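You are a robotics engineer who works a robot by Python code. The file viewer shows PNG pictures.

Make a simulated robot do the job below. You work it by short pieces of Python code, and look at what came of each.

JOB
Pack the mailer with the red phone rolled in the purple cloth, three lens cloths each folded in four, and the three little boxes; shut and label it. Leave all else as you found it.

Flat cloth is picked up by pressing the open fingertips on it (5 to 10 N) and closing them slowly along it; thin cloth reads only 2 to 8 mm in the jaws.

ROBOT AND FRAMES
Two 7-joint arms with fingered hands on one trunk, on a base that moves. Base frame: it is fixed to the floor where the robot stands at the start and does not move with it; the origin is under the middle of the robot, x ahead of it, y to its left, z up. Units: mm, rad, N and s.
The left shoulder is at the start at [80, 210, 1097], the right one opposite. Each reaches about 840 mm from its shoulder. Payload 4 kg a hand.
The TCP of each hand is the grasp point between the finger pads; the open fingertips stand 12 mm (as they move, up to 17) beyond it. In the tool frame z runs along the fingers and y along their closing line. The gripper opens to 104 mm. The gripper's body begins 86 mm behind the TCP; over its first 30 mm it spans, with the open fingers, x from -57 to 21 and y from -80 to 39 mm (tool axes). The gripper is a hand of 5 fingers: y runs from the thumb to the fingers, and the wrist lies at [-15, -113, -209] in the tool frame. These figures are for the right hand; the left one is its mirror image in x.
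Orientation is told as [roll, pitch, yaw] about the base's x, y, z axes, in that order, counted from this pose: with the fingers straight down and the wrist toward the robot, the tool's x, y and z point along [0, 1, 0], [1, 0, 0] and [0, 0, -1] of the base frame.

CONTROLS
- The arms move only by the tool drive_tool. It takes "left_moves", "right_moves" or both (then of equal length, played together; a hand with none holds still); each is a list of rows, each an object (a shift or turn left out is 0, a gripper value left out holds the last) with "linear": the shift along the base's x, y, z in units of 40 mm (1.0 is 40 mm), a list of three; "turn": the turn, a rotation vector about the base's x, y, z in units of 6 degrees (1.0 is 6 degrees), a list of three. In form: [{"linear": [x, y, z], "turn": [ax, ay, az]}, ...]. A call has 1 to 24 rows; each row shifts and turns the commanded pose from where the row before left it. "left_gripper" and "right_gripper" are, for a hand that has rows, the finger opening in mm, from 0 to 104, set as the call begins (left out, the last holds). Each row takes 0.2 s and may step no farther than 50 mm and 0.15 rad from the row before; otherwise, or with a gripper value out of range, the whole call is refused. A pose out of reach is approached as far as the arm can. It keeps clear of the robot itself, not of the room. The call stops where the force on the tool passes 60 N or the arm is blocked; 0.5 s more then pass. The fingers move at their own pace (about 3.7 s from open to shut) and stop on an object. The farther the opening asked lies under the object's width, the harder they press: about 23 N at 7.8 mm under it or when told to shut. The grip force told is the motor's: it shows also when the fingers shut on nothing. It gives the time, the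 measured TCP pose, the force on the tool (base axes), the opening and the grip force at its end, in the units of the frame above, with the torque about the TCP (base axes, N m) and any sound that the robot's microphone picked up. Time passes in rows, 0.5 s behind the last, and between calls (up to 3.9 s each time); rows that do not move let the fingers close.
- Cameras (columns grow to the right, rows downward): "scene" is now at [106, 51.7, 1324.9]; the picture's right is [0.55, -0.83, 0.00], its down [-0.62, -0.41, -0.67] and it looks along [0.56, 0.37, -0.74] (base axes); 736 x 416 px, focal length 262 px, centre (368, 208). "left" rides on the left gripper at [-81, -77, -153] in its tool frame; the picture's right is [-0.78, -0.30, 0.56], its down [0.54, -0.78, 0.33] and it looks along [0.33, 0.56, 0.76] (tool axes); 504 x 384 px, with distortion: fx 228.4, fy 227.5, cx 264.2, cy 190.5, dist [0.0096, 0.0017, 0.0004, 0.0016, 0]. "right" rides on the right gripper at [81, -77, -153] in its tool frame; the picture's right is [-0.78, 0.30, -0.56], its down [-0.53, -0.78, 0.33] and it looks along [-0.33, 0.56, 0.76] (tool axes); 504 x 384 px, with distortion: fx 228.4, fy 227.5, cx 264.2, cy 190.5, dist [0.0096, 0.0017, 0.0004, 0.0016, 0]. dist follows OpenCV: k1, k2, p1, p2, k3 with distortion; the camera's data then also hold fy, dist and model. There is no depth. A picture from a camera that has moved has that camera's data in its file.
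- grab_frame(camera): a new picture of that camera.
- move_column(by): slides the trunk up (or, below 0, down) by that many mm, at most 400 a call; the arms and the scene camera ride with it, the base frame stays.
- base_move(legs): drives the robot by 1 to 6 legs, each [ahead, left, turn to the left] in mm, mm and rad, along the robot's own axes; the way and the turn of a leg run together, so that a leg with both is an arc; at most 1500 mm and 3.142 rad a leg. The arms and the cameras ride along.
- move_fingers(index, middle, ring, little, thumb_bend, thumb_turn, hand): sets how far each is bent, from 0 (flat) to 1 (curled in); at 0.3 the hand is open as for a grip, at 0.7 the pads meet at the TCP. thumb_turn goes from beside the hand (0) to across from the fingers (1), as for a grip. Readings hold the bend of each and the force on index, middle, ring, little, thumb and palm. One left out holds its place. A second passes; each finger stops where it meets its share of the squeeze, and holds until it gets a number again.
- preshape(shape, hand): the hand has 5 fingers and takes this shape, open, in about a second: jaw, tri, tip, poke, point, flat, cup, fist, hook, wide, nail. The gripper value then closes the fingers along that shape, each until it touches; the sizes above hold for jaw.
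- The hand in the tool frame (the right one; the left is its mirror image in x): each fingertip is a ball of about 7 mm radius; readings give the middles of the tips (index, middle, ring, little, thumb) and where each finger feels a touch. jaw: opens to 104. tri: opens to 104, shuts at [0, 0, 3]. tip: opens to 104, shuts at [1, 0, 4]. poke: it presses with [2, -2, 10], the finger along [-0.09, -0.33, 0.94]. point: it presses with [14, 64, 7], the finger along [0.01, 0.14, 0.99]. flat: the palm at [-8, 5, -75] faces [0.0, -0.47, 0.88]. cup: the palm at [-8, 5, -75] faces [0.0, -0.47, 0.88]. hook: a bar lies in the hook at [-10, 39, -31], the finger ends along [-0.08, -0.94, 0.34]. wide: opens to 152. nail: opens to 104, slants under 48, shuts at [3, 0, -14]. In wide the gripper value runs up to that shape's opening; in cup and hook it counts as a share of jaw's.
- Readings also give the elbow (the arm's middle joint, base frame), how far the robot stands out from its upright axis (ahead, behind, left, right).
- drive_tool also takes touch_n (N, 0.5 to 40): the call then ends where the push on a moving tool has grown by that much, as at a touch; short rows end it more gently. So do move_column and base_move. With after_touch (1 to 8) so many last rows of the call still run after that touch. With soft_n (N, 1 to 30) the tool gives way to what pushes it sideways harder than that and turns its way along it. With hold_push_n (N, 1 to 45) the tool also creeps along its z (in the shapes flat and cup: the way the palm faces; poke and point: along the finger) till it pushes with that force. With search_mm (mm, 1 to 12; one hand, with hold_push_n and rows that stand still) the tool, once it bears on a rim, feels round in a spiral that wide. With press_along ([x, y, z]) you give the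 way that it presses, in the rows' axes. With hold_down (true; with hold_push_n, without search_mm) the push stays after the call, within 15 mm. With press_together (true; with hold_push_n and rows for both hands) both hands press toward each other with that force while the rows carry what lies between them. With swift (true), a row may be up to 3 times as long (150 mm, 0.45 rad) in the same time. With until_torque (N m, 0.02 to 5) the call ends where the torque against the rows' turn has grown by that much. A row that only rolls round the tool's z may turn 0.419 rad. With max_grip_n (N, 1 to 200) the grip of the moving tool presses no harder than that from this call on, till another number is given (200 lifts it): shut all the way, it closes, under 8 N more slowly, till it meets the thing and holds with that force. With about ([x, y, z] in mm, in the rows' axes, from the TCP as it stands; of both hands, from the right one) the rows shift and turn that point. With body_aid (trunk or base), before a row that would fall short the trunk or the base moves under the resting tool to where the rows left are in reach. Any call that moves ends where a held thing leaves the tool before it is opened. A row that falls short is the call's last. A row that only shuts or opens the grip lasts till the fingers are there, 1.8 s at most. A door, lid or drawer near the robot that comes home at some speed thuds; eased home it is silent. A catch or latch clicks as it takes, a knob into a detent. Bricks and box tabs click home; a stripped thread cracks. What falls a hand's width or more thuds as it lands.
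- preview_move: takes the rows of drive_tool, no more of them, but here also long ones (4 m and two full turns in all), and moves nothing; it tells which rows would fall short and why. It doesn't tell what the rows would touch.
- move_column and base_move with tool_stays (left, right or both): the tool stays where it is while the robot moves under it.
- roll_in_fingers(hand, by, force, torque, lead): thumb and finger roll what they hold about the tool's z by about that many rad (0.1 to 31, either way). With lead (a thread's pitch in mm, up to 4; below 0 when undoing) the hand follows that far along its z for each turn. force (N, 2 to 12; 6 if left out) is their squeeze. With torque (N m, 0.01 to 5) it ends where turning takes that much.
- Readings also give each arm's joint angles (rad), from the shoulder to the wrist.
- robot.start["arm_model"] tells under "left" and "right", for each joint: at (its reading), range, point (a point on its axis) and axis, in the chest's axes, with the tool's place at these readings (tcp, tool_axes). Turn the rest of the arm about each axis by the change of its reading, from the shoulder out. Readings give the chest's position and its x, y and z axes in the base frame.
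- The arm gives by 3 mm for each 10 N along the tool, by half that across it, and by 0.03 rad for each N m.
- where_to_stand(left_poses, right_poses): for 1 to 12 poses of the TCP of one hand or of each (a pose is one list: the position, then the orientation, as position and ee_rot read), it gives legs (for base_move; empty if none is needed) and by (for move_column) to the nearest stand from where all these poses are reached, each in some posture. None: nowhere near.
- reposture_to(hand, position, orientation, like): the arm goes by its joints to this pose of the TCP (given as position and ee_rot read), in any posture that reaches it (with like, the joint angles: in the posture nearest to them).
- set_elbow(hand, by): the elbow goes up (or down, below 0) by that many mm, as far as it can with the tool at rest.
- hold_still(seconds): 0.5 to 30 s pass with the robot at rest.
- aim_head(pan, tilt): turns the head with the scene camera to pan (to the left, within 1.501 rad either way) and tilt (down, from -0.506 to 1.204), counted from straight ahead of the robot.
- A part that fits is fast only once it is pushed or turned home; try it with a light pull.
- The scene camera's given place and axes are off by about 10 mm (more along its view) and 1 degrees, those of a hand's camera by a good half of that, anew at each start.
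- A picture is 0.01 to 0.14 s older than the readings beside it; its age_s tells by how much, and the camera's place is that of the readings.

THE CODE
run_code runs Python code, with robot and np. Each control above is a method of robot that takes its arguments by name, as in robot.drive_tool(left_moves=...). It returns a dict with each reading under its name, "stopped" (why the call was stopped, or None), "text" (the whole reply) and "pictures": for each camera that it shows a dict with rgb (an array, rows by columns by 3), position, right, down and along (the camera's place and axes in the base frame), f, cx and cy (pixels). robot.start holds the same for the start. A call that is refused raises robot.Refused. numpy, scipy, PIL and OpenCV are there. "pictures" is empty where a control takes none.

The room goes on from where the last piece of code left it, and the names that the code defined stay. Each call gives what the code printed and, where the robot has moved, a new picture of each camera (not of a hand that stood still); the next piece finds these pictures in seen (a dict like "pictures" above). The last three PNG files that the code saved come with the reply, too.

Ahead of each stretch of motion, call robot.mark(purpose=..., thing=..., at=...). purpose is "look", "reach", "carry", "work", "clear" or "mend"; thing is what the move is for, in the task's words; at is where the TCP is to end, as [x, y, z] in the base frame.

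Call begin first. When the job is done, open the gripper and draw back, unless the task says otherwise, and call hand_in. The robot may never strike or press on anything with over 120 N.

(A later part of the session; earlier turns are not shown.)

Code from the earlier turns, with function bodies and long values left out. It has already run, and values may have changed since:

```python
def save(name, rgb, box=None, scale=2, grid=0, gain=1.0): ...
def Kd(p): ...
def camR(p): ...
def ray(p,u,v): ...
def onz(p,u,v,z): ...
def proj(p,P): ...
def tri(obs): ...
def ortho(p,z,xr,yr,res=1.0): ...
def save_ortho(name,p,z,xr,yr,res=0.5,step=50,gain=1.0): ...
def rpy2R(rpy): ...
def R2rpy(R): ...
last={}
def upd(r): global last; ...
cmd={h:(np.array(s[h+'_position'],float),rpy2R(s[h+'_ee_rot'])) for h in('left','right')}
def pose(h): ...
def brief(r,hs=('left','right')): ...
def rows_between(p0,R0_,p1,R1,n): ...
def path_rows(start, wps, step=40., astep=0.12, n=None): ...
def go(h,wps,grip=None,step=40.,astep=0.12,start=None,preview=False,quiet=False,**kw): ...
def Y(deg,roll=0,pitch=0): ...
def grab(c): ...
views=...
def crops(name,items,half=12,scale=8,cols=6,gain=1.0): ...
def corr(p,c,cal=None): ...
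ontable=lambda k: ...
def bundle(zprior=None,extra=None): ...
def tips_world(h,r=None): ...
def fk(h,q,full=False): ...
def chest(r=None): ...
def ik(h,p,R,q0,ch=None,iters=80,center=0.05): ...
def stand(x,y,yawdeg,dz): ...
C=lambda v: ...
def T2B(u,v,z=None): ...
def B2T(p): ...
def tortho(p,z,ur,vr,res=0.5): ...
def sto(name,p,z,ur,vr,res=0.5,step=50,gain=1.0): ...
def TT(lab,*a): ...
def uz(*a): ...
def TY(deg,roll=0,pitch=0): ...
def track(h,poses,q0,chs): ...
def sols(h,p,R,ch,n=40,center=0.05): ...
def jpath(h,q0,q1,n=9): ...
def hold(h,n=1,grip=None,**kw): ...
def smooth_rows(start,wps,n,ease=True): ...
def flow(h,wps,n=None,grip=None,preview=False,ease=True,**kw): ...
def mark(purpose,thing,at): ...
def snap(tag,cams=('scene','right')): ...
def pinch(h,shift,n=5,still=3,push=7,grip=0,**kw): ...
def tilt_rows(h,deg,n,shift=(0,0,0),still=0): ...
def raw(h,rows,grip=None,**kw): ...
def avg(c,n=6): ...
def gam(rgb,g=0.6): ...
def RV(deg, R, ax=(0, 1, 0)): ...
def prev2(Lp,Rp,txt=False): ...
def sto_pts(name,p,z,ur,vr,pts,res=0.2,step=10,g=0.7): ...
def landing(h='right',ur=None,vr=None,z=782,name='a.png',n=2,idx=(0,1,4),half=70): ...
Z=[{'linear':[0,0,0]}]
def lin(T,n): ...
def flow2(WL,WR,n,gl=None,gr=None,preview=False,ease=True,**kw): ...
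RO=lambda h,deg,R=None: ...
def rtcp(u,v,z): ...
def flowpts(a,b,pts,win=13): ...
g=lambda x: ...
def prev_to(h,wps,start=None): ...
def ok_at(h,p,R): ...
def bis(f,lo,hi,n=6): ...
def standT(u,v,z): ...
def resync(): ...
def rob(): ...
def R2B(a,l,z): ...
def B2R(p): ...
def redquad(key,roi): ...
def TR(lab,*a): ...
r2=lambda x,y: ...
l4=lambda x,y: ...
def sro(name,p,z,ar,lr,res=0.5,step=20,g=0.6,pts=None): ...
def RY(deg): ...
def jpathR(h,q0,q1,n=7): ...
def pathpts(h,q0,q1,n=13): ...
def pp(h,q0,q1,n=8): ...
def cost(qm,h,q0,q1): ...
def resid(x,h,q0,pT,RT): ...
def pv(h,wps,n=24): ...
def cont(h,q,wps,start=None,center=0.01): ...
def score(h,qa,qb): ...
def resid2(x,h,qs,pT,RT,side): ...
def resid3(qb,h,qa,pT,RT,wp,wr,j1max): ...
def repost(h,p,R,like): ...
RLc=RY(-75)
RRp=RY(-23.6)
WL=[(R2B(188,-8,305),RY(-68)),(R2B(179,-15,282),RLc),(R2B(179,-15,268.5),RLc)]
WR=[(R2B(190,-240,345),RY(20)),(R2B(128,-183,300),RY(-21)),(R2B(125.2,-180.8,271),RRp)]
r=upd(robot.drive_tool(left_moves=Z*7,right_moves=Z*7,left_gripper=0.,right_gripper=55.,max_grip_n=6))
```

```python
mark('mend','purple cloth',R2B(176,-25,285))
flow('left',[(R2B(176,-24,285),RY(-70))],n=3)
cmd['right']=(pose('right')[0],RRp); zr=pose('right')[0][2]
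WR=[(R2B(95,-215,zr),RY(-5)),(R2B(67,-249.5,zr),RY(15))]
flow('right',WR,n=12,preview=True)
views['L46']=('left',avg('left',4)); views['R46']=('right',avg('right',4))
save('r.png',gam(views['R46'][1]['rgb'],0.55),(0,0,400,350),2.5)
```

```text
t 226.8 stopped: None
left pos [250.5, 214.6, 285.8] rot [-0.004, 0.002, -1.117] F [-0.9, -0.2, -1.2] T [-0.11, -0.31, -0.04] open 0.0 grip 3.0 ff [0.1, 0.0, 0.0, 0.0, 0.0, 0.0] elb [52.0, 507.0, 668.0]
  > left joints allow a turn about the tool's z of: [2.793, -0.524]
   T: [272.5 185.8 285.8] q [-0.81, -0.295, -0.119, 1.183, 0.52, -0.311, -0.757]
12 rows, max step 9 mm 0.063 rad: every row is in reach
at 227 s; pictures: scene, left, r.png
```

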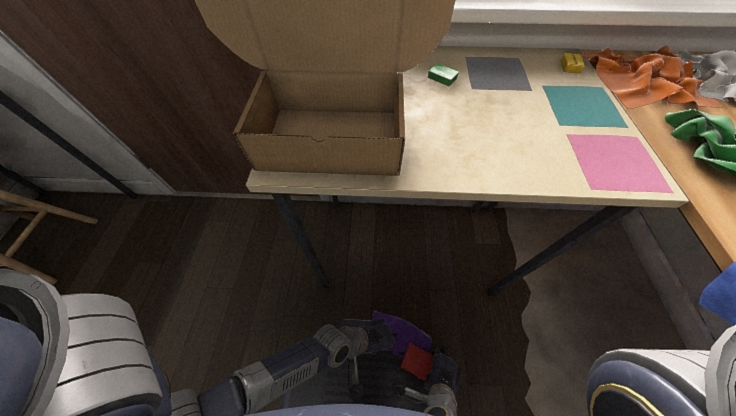

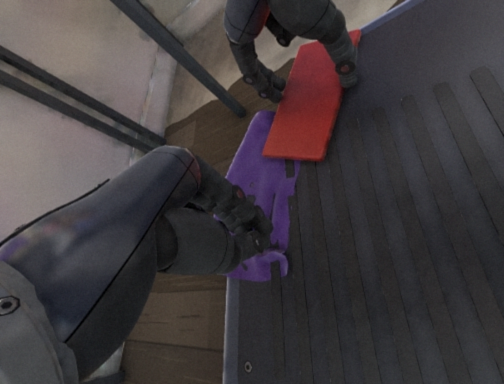

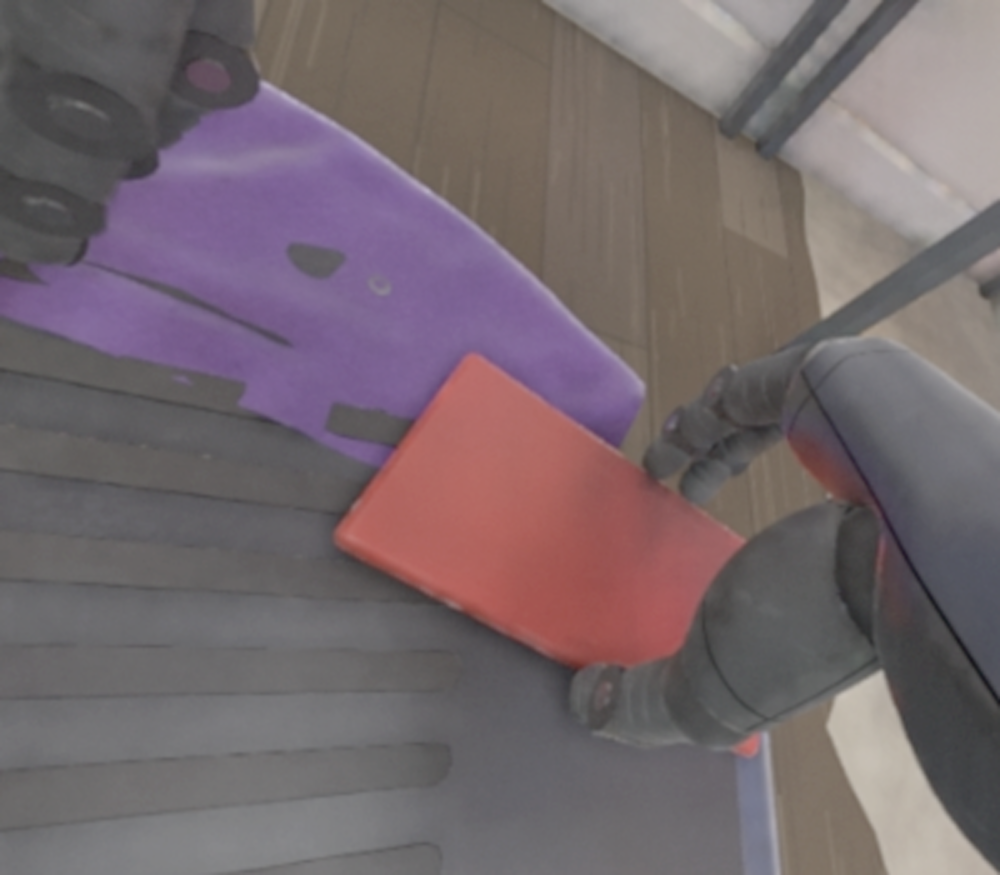

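```python
views['L46']=('left',avg('left',12))
save('a.png',gam(views['L46'][1]['rgb'],0.5),(215,200,325,300),8,grid=10)
save('b.png',gam(views['R42'][1]['rgb'],0.5),(95,5,225,195),6,grid=10)
save('c.png',gam(views['R41'][1]['rgb'],0.5),(95,35,235,220),6,grid=10)
```

```text
at 228 s; pictures: a.png, b.png, c.png
```

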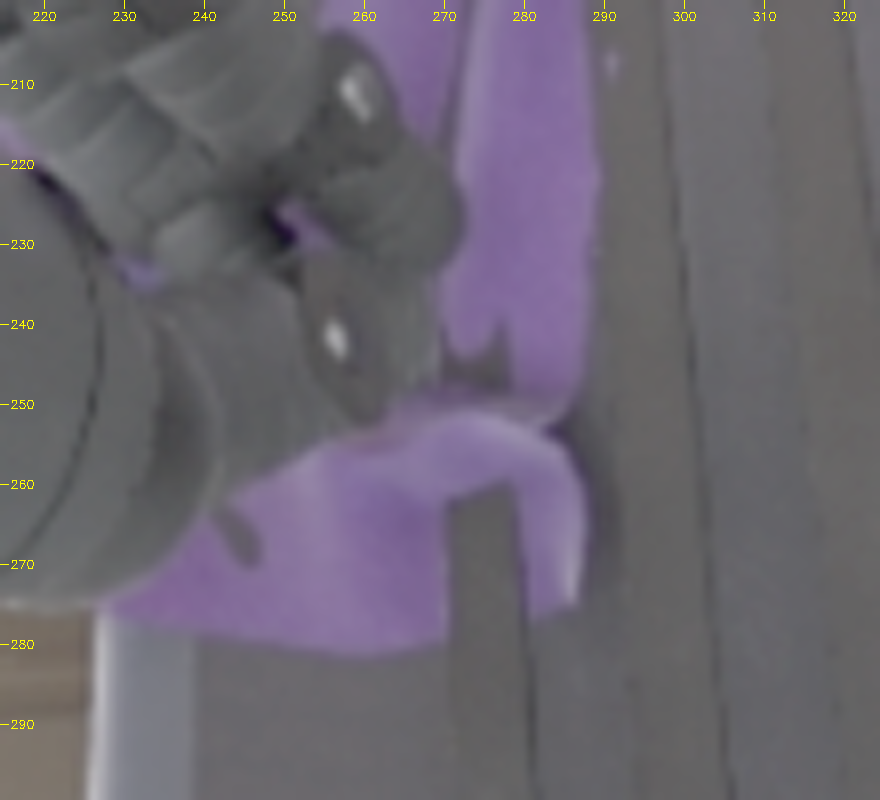

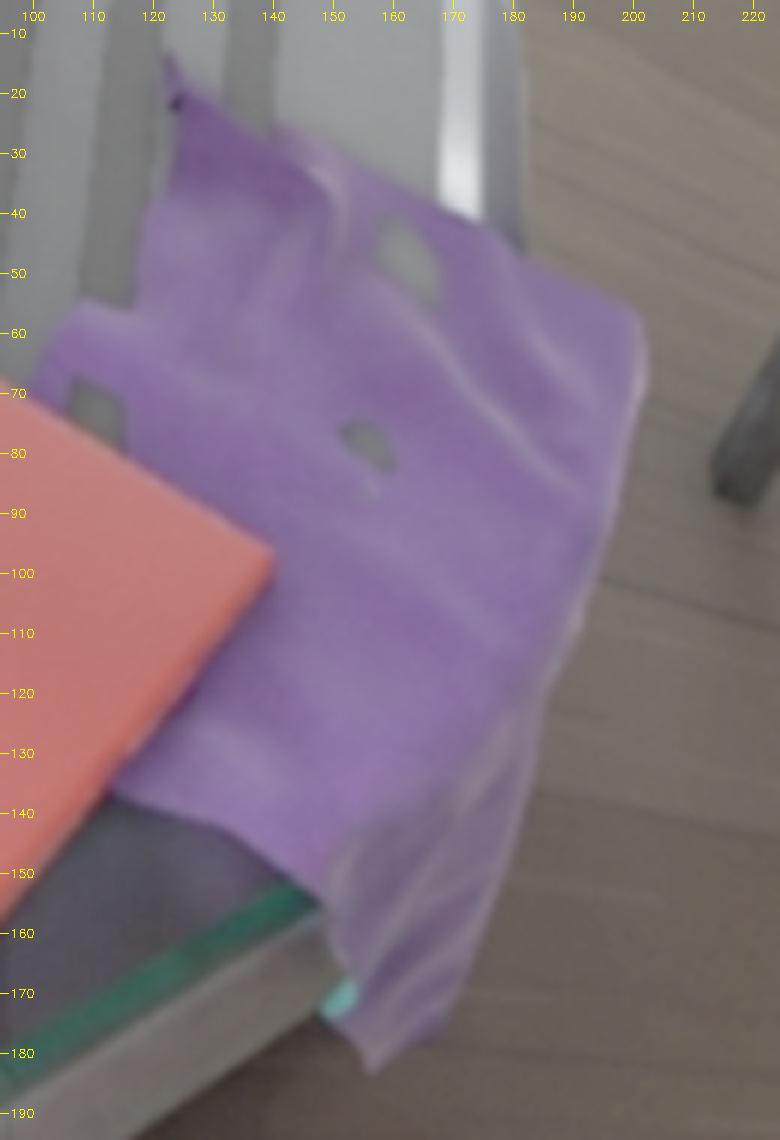

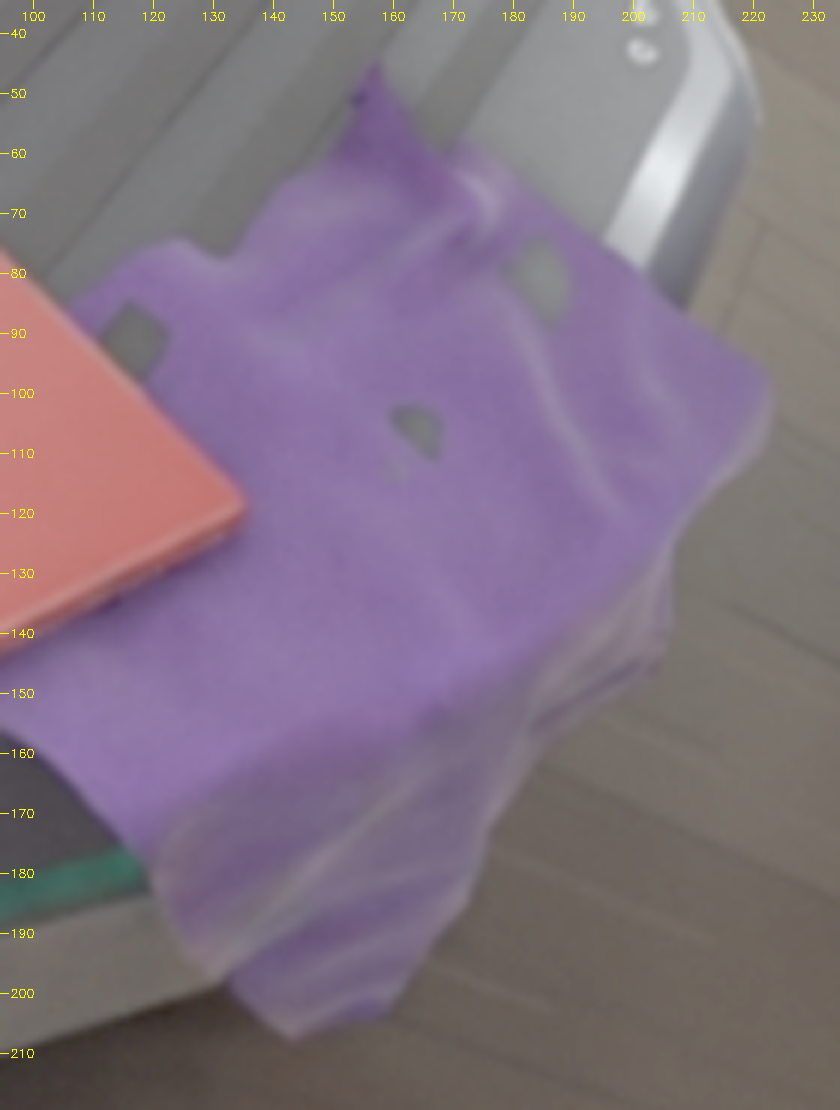

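```python
def rr(X): 
    q=B2R(X); return round(float(np.hypot(q[0],q[1])),1)
print(rr(TR('low right corner',('R41',143,207.5),('R42',156.5,183),('R40',*r2(362,667)[1:]))))
print(rr(TR('low 2',('R41',159,203),('R42',169,175),('R40',*r2(398,655)[1:]))))
print(rr(TR('right edge bend',('R41',131,197),('R42',153,169))))
print(rr(TR('rim right',('R41',119.5,177),('R42',147.5,153))))
TR('pleat top (before)',('R41',157,44.5),('R42',122.5,13),('L43',716/2-.25,482/2-.25),('L44',180+300/3,60+548/3))
save('a.png',gam(views['R40'][1]['rgb'],0.5),(110,150,230,280),8,grid=10)
sro('b.png',C('L46'),251,(130,280),(-120,50),0.2,step=10,g=0.55)
save('c.png',gam(avg('scene',12)['rgb'],0.4),(350,295,450,385),9,grid=10)
```

```text
low right corner [ 242.1 -160.5   83.9] [0.1, 0.7, 0.7]
290.5
low 2 [ 263.9 -140.2   81.6] [2.3, 1.2, 2.5]
298.8
right edge bend [ 220.2 -183.3  189.1] [2.3, 2.3]
286.5
rim right [ 204.2 -186.3  243. ] [0.7, 0.7]
276.4
pleat top (before) [165.5  -5.3 264.6] [3.3, 0.9, 2.2, 2.0]
at 228 s; pictures: a.png, b.png, c.png
```

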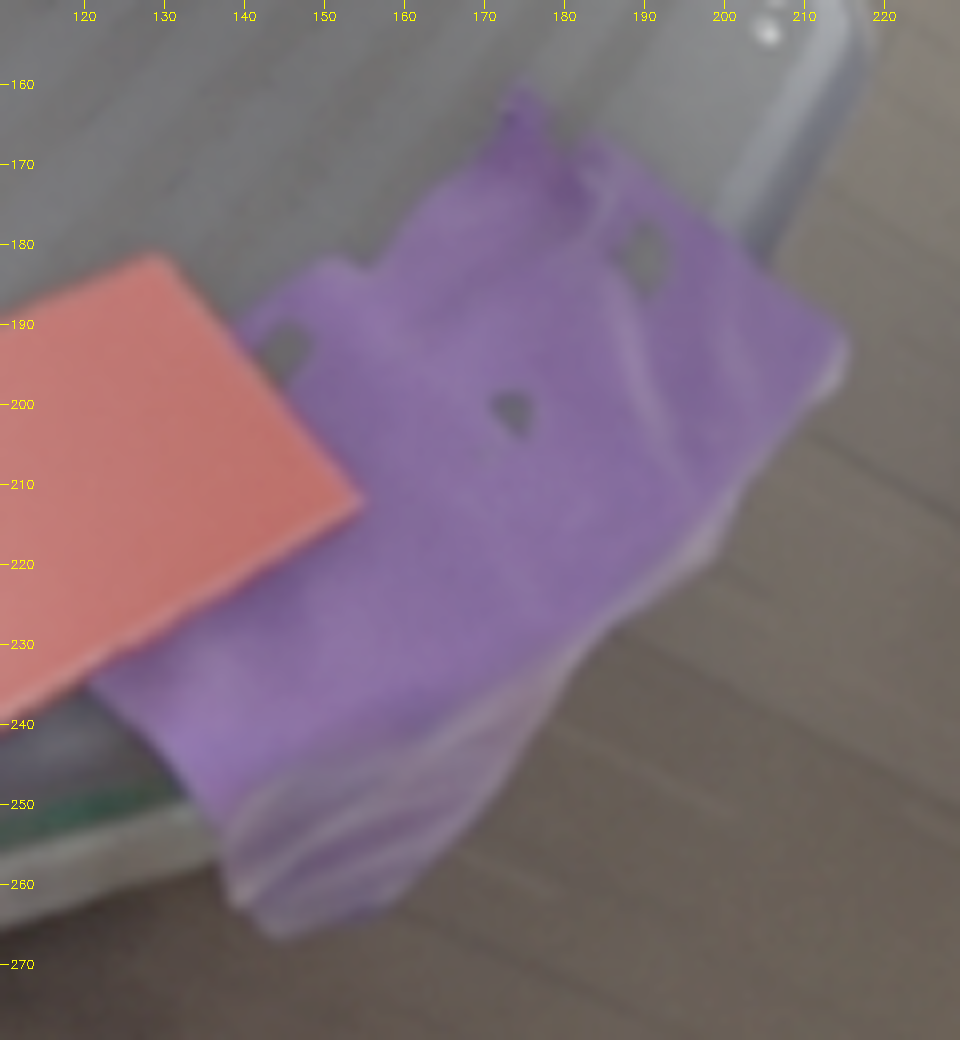

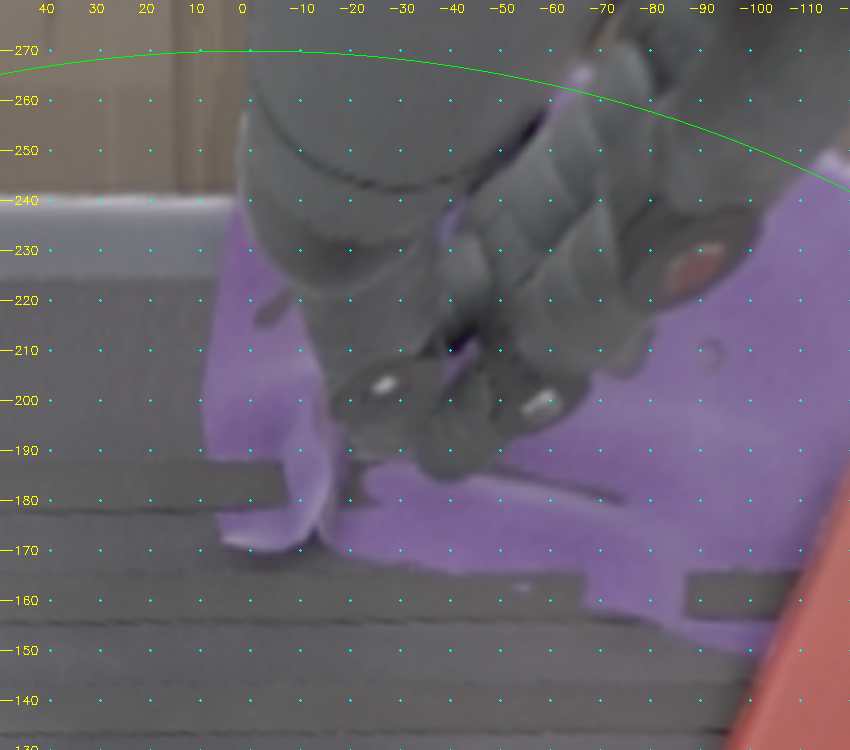

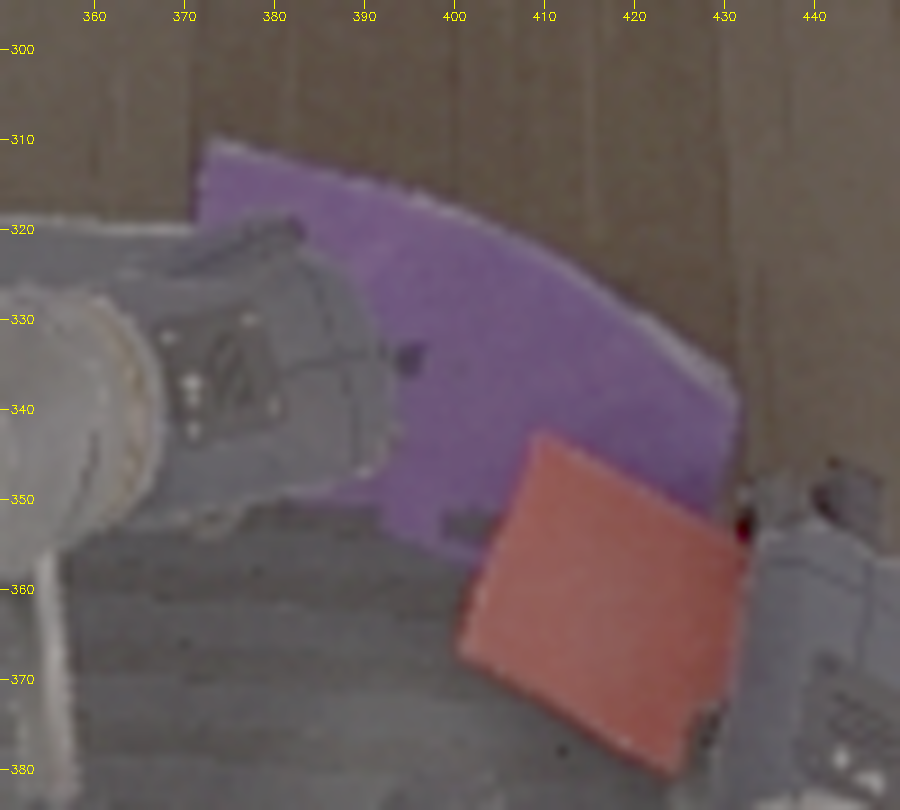

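```python
RLc=RY(-80)
mark('mend','purple cloth',R2B(177,-58,265))
flow('left',[(R2B(178,-22,288),RLc),(R2B(178,-21,275),RLc)],n=8,grip=42)
print(B2R(tips_world('left')))
flow('left',[(R2B(178,-21,265.5),RLc),(R2B(178,-28,265),RLc),(R2B(177,-56,265),RLc)],n=10)
print(B2R(tips_world('left')))
views['L47']=('left',avg('left',8)); views['R47']=('right',avg('right',8))
save('l.png',gam(views['L47'][1]['rgb'],0.55),(180,100,380,330),4)
save('r.png',gam(views['R47'][1]['rgb'],0.55),(0,0,280,250),4)
```

```text
t 230.3 stopped: None
left pos [251.4, 218.1, 275.2] rot [-0.003, 0.0, -1.295] F [-1.5, -0.9, 1.3] T [0.28, -0.39, 0.12] open 41.9 grip 0.1 ff [0.0, 0.1, 0.1, 0.0, 0.0, 0.0] elb [73.0, 512.0, 662.0]
  > left joints allow a turn about the tool's z of: [2.618, -0.698]
   T: [273.8 189.2 275.2] q [-1.044, -0.257, 0.086, 1.131, 0.813, -0.389, -1.121]
[[176.4 -49.1 270.2]
 [193.3 -45.7 270.7]
 [209.2 -43.5 275.1]
 [225.  -43.7 286.6]
 [173.2   7.8 272.1]]
t 232.6 stopped: None
left pos [254.1, 186.5, 266.0] rot [-0.003, 0.0, -1.295] F [-0.5, -0.4, -0.8] T [0.18, -0.19, 0.2] open 41.9 grip 0.1 ff [0.0, 0.0, 0.0, 0.0, 0.1, 0.0] elb [90.0, 491.0, 654.0]
  > left joints allow a turn about the tool's z of: [0.524, 0.0]
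   T: [273.  157.5 266. ] q [-1.035, -0.164, 0.017, 1.031, 0.744, -0.344, -1.021]
[[175.8 -80.8 261. ]
 [192.8 -77.4 261.5]
 [208.6 -75.2 265.9]
 [224.4 -75.4 277.4]
 [172.7 -23.9 262.9]]
at 233 s; pictures: scene, left, l.png, r.png
```

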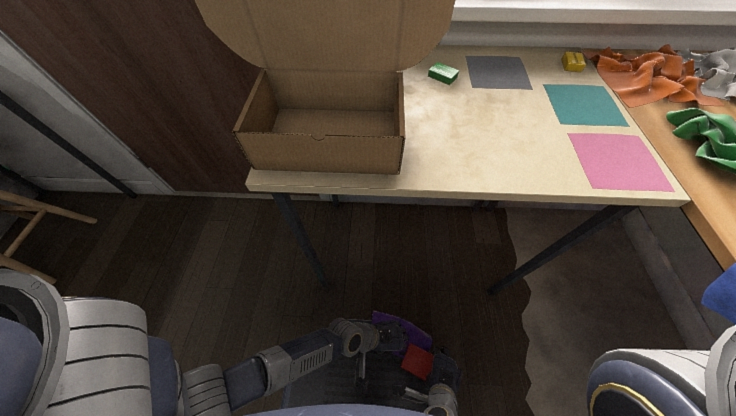

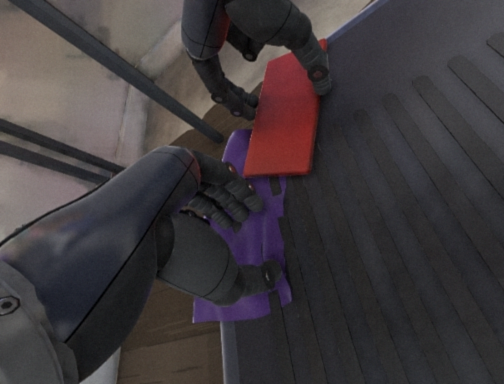

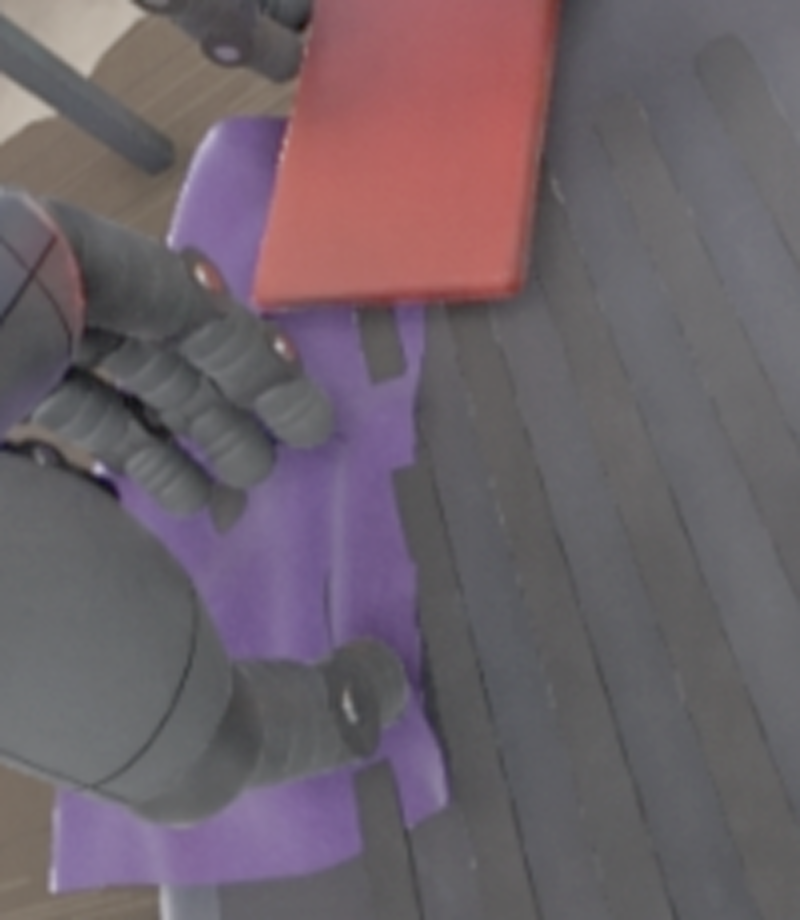

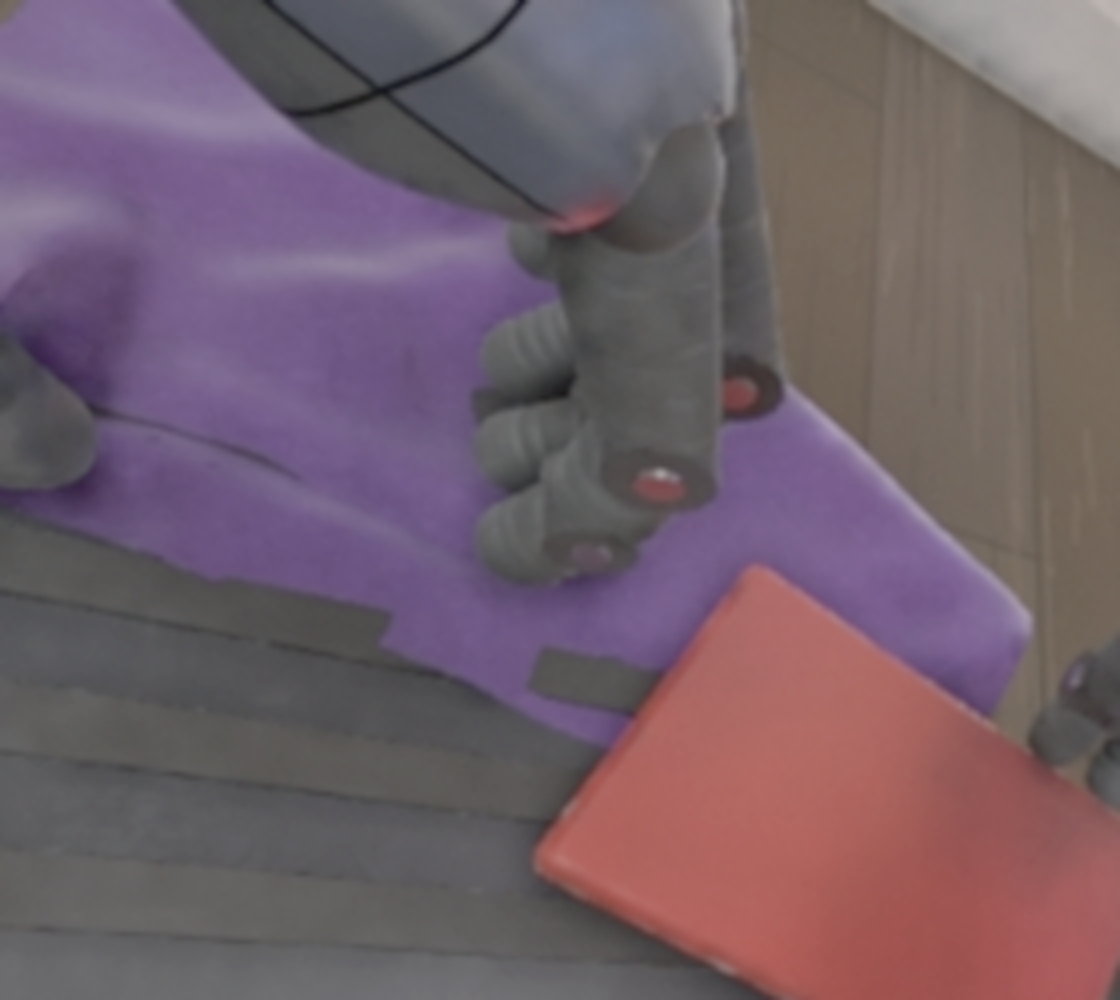

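```python
def Rwall(alpha,rho,beta):
    th=rob()[1]+np.radians(alpha); er=np.array([np.cos(th),np.sin(th),0]); et=np.array([-np.sin(th),np.cos(th),0]); Zv=np.array([0,0,1.])
    rho,beta=np.radians([rho,beta])
    z=np.sin(rho)*et-np.cos(rho)*Zv; x=np.cos(rho)*et+np.sin(rho)*Zv
    return np.c_[x,np.cos(beta)*er+np.sin(beta)*z,np.cos(beta)*z-np.sin(beta)*er]
def pol(r_,alpha,z,t=0):
    a=np.radians(alpha); return R2B(r_*np.cos(a)-t*np.sin(a),r_*np.sin(a)+t*np.cos(a),z)
Rw=Rwall(-33.5,45,38); print(np.linalg.det(Rw))
ch=(chest()[0]-[0,0,170],chest()[1])
for s in sols('right',pol(301,-33.5,101,23),Rw,ch,n=25)[:5]: print(round(s[0],2),s[1],np.round(s[2],2).tolist(),B2R(s[3]))
WR=[(R2B(125,-180.5,273),RRp),(R2B(128,-184,300),RRp),(R2B(200,-225,330),Rwall(-30,22,18)),(pol(345,-33.5,310,-25),Rw)]
WL=[(R2B(180,-52,290),RLc),(R2B(230,60,430),RY(-55)),(R2B(270,130,520),RY(-40))]
flow2(WL,WR,20,preview=True)
```

```text
0.9999999999999998
0.72 4 [0.97, -0.08, -0.2, 0.75, 0.88, -1.08, -0.79] [  51.2 -178.2  479. ]
0.72 4 [-0.83, -0.23, 0.91, 0.75, 1.49, -0.84, -0.67] [  13.7 -261.8  486.8]
0.72 4 [-0.11, -0.11, 0.62, 0.75, 1.1, -1.0, -0.72] [  30.2 -206.4  479.7]
0.64 7 [0.76, -0.08, -0.03, 0.75, -2.23, 1.07, 2.37] [  47.2 -182.6  478.9]
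0.34 3 [-0.84, 0.24, 2.23, 0.75, 0.36, -1.22, -1.0] [ 123.4 -139.9  488. ]
max step 22 mm 0.059 rad: every row is in reach
at 233 s; pictures: scene
```

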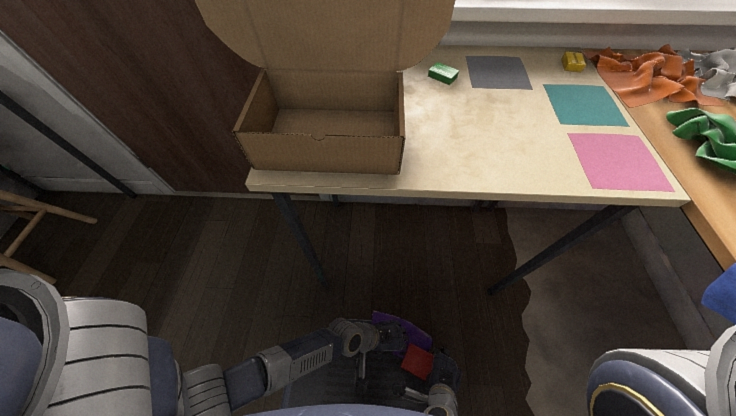

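```python
mark('mend','purple cloth',pol(345,-33.5,120,-25))
hold('right',1,grip=82)
flow2(WL,WR,18)
r=upd(robot.move_column(by=-190,touch_n=25)); brief(r); resync(); cmd['right']=(cmd['right'][0],Rw)
print(B2R(pose('left')[0]),B2R(pose('right')[0]),last['chest position'])
views['R48']=('right',avg('right',10))
save('r.png',gam(views['R48'][1]['rgb'],0.55),None,2.5)
```

```text
t 233.9 stopped: None
right pos [214.9, 53.7, 265.2] rot [-0.002, 0.002, -0.307] F [0.1, -0.9, 2.3] T [0.06, 0.23, 0.12] open 84.0 grip 0.0 ff [0.1, 0.0, 0.0, 0.1, 0.1, 0.0] elb [-30.0, -17.0, 729.0]
  > right joints allow a turn about the tool's z of: [0.524, -1.92]
t 238.0 stopped: None
left pos [327.4, 381.2, 521.1] rot [-0.002, 0.004, -0.595] F [-0.7, -0.2, 0.0] T [0.17, -0.12, 0.05] open 41.9 grip 0.0 ff [0.0, 0.1, 0.0, 0.1, 0.0, 0.0] elb [-48.0, 536.0, 726.0]
right pos [367.2, 38.3, 309.5] rot [0.906, 0.45, 0.024] F [-1.8, -1.2, 2.3] T [-0.33, 0.02, -0.05] open 84.8 grip 0.1 ff [0.0, 0.0, 0.0, 0.1, 0.1, 0.1] elb [229.0, -198.0, 745.0]
  > left joints allow a turn about the tool's z of: [1.571, -1.222]
  > right joints allow a turn about the tool's z of: [0.349, -0.524]
   left T: [367.3 343.  521.1] q [-0.649, -0.688, 0.36, 2.176, 0.483, -0.922, -0.436]
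   right T: [369.2  -2.2 309.5] q [-1.749, -0.777, 0.443, 0.878, 0.113, 0.559, 1.998]
t 250.3 stopped: None
left pos [327.4, 381.3, 331.4] rot [-0.002, 0.004, -0.595] F [-2.4, 1.0, -1.0] T [-0.18, -0.52, -0.01] open 41.9 grip 0.2 ff [0.1, 0.0, 0.1, 0.0, 0.1, 0.0] elb [-48.0, 537.0, 539.0]
right pos [367.0, 38.1, 120.0] rot [0.906, 0.45, 0.023] F [-1.2, 0.1, 1.4] T [-0.4, 0.1, -0.06] open 84.8 grip 0.0 ff [0.0, 0.0, 0.0, 0.1, 0.1, 0.1] elb [229.0, -197.0, 556.0]
[269.9 134.2 331.4] [ 274.  -211.3  120. ] [73.9, 218.7, 758.6]
at 250 s; pictures: scene, right, left, r.png
```

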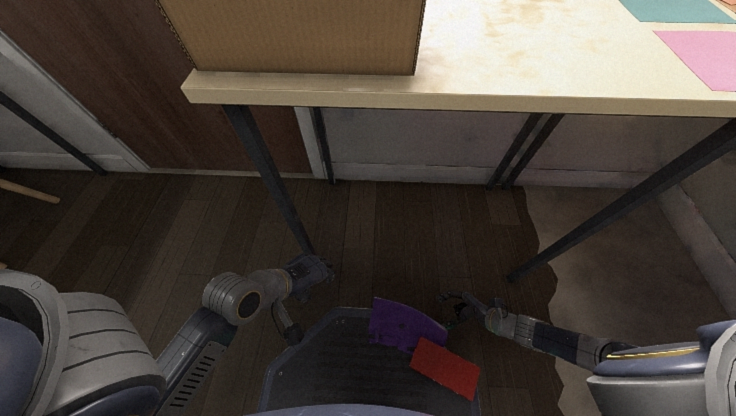

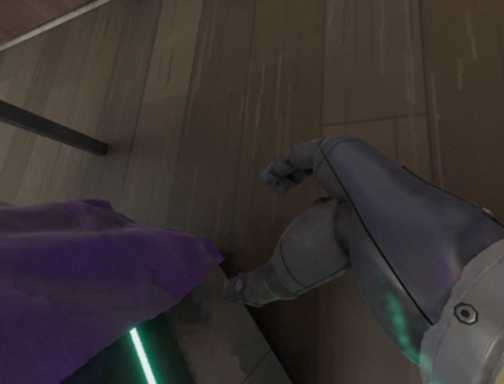

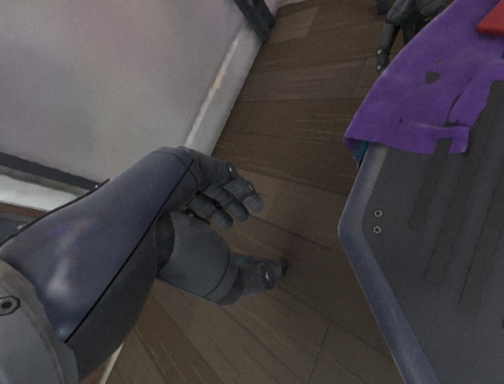

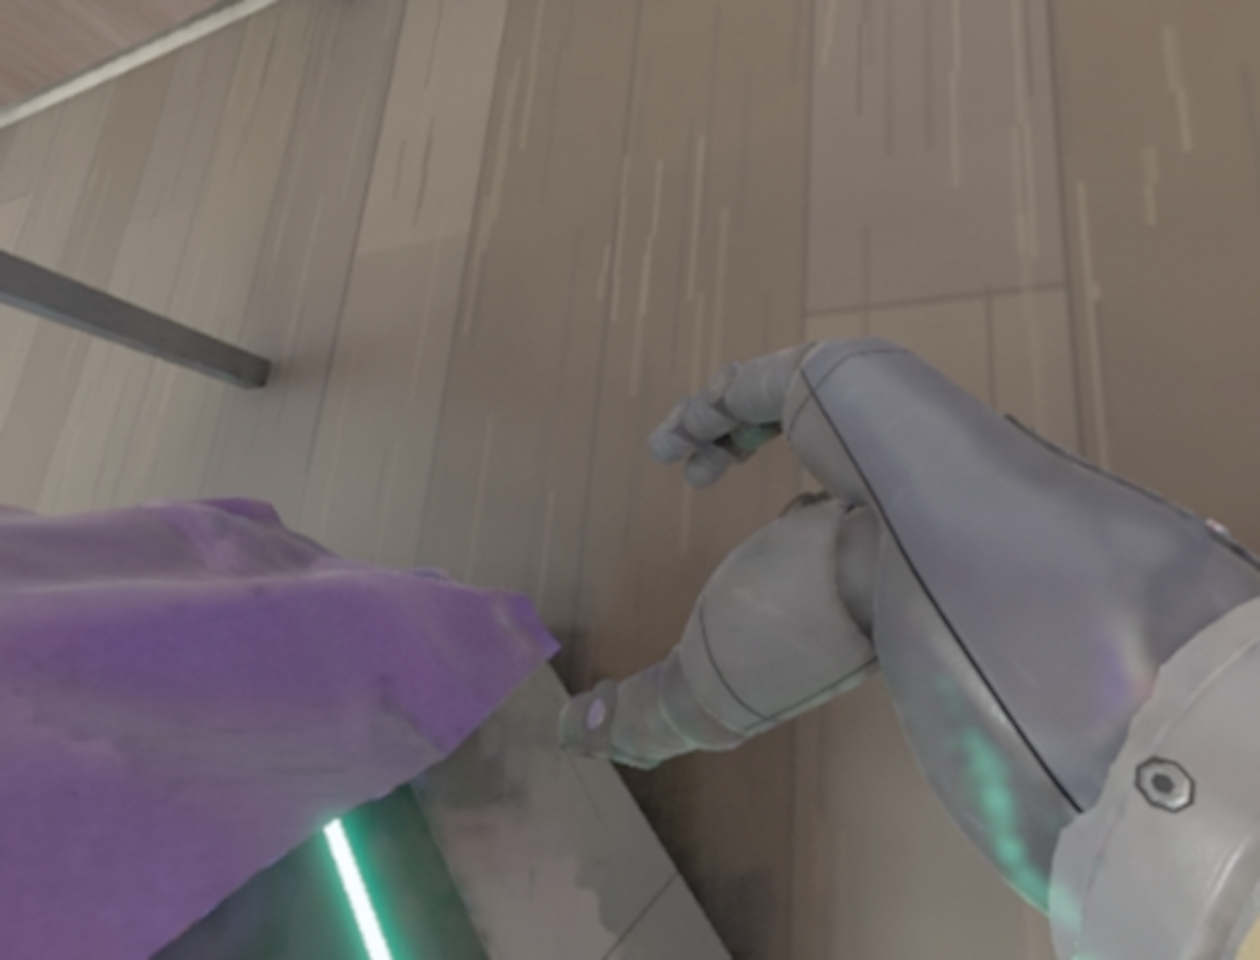

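```python
def P2(X):
    q=B2R(X); a=np.radians(-33.5); return np.round([np.hypot(q[0],q[1]),-q[0]*np.sin(a)+q[1]*np.cos(a),q[2]],1)
q48=lambda x,y:('R48',x/2.5-0.3,y/2.5-0.3)
print(P2(TR('corner',('R41',143,207.5),('R42',156.5,183),q48(560,647))))
print(P2(TR('low2',('R41',159,203),('R42',169,175),q48(528,595))))
print(P2(TR('bend',('R41',131,197),('R42',153,169),q48(445,752))))
pre=pol(304,-33.5,112,-8)
mark('reach','purple cloth',pre)
if flow('right',[(pre,Rw)],n=9,preview=True):
    flow('right',[(pol(335,-33.5,116,-16),Rw),(pre,Rw)],n=9,grip=36)
    print([P2(t) for t in tips_world('right')])
    views['R49']=('right',avg('right',10))
    save('r.png',gam(views['R49'][1]['rgb'],0.55),(120,120,400,340),4,grid=20)
```

```text
corner [ 242.  -161.9   87.5] [0.2, 0.4, 0.3]
[291.2  -1.4  87.5]
low2 [ 261.7 -146.3   92.8] [0.2, 0.9, 1.1]
[299.8  22.4  92.8]
bend [ 221.5 -174.4  163.2] [2.5, 4.7, 2.3]
[281.9 -23.2 163.2]
9 rows, max step 6 mm 0.000 rad: right hand would fall short: row 5, 6, 7, 8 (row 5: the arm would meet the robot's body; short by 4.0 mm and 0.0 rad; no clear posture reaches the last pose from here; it does with the base 0.0 mm ahead and 100.0 to the left; with body_aid the robot looks for a place from which the rows are in reach)
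right fingertips at the last pose, as now bent (base frame): [[383.0, 82.0, 96.0], [378.0, 71.0, 84.0], [340.0, 13.0, 130.0], [337.0, 1.0, 125.0], [293.0, 73.0, 132.0]]
at 250 s; pictures: scene
```

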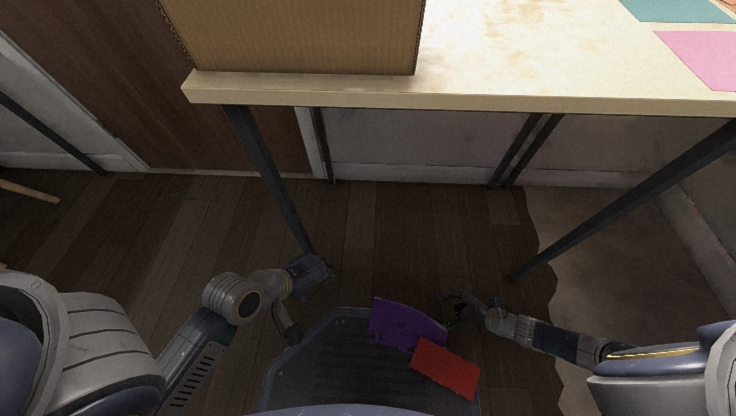

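```python
flow('right',[(pol(322,-33.5,108,-16),Rw)],n=7,grip=32)
print([P2(t) for t in tips_world('right')],last['right_fingertips'])
for r_ in (304,302,300,298):
    print(r_,pv('right',[(pol(r_,-33.5,100,-10),Rw),(pol(r_,-33.5,97,16),Rw)],8))
views['R49']=('right',avg('right',10))
save('r.png',gam(views['R49'][1]['rgb'],0.55),(120,120,400,340),4,grid=20)
```

```text
t 251.9 stopped: None
right pos [351.8, 55.4, 108.8] rot [0.906, 0.45, 0.023] F [0.4, -1.3, 1.8] T [-0.3, 0.27, 0.13] open 33.4 grip 0.1 ff [0.0, 0.1, 0.1, 0.0, 0.1, 0.1] elb [212.0, -189.0, 542.0]
  > right joints allow a turn about the tool's z of: [0.349, -0.524]
   T: [355.8  16.5 108.8] q [-1.684, -0.714, 0.452, 0.867, 0.03, 0.531, 1.993]
[array([339.8,   1.1, 102.7]), array([339.6, -10.1,  90.7]), array([359.3, -68.5, 125. ]), array([363.9, -79.9, 121.3]), array([303.9, -24.6, 117.6])] [[8.3, 23.1, 3.4], [-8.2, 23.2, 4.0], [-25.0, -6.7, -55.9], [-35.7, -8.3, -61.6], [0.6, -23.6, 3.4]]
304 every row is in reach
302 right hand would fall short: row 5, 6 (row 5: the arm would meet the robot's body; short by 6.0 mm and 0.0 rad; another posture of the arm reaches the last pose; with bod
300 right hand would fall short: row 4, 5, 6 (row 4: the arm would meet the robot's body; short by 4.0 mm and 0.0 rad; no clear posture reaches the last pose from here; it do
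298 right hand would fall short: row 4, 5, 6 (row 4: the arm would meet the robot's body; short by 5.0 mm and 0.0 rad; no clear posture reaches the last pose from here; it do
at 252 s; pictures: scene, right, r.png
```

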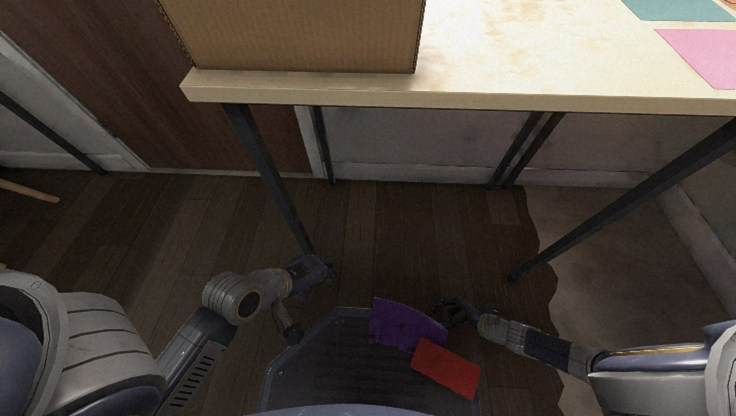

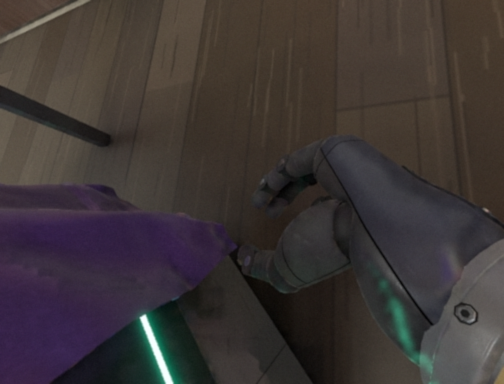

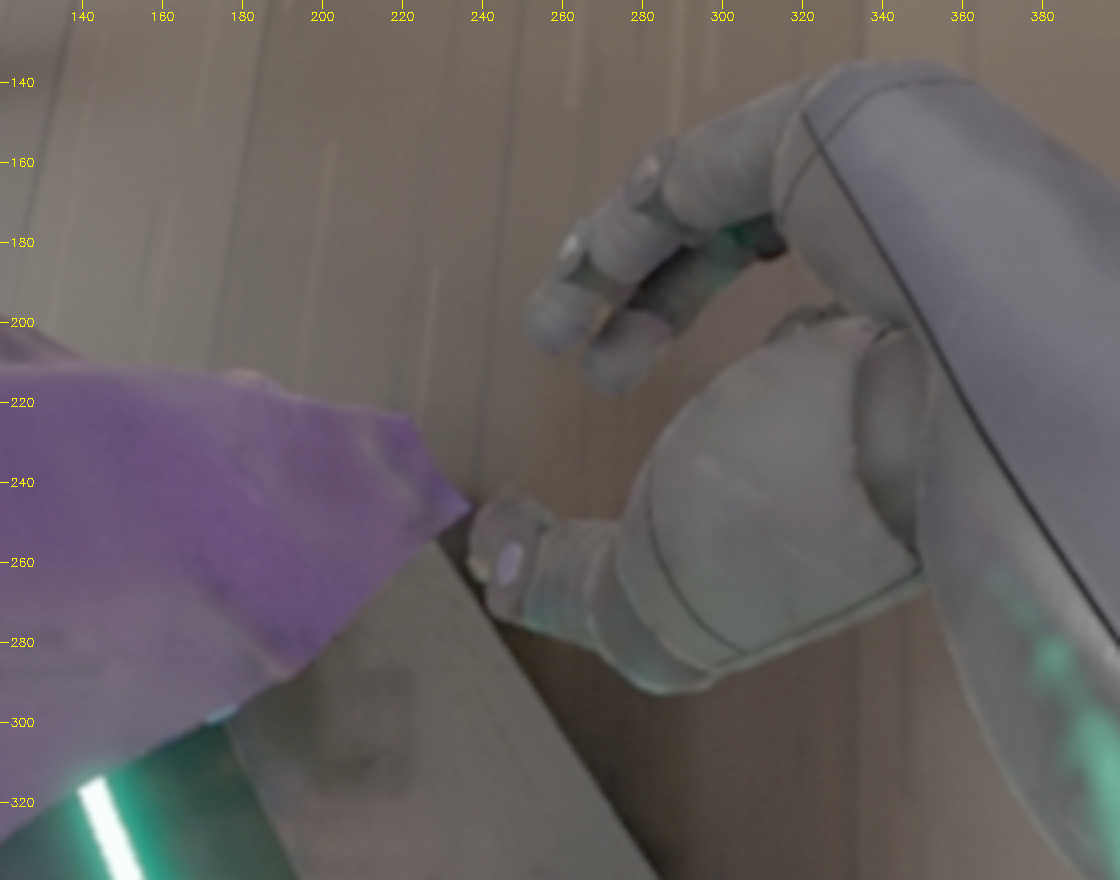

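```python
print(P2(TR('bend',('R49',193,288),q48(445,752),('R41',131,197))))
print(P2(TR('corner',('R49',237,247),q48(560,647),('R41',143,207.5))))
W=[(pol(306,-33.5,95,-14),Rw),(pol(303,-33.5,93,-4),Rw),(pol(303,-33.5,94,18),Rw)]
flow('right',W,n=10,preview=True)
flow('right',W,n=10)
print([P2(t) for t in tips_world('right')])
views['R50']=('right',avg('right',10))
save('r.png',gam(views['R50'][1]['rgb'],0.55),(120,120,400,340),4,grid=20)
```

```text
bend [ 220.5 -176.5  162.3] [0.7, 0.6, 0.1]
[282.4 -25.5 162.3]
corner [ 241.8 -161.6   87. ] [0.4, 0.4, 0.1]
[290.8  -1.3  87. ]
10 rows, max step 8 mm 0.000 rad: every row is in reach
t 254.4 stopped: None
right pos [349.8, 92.7, 95.0] rot [0.906, 0.45, 0.024] F [-2.0, -3.0, 1.2] T [-0.13, -0.12, -0.01] open 33.1 grip 0.1 ff [0.1, 0.0, 0.0, 0.0, 0.1, 0.0] elb [212.0, -168.0, 524.0]
  > right joints allow a turn about the tool's z of: [0.349, -0.524]
   T: [357.9  53.8  95. ] q [-1.71, -0.625, 0.478, 0.838, 0.028, 0.475, 1.967]
[array([322.4,  33.3,  88.9]), array([321.1,  22. ,  76.9]), array([334.2, -35.5, 110. ]), array([339.5, -48.9, 106.8]), array([284. ,   7.5, 103.8])]
at 254 s; pictures: scene, right, r.png
```

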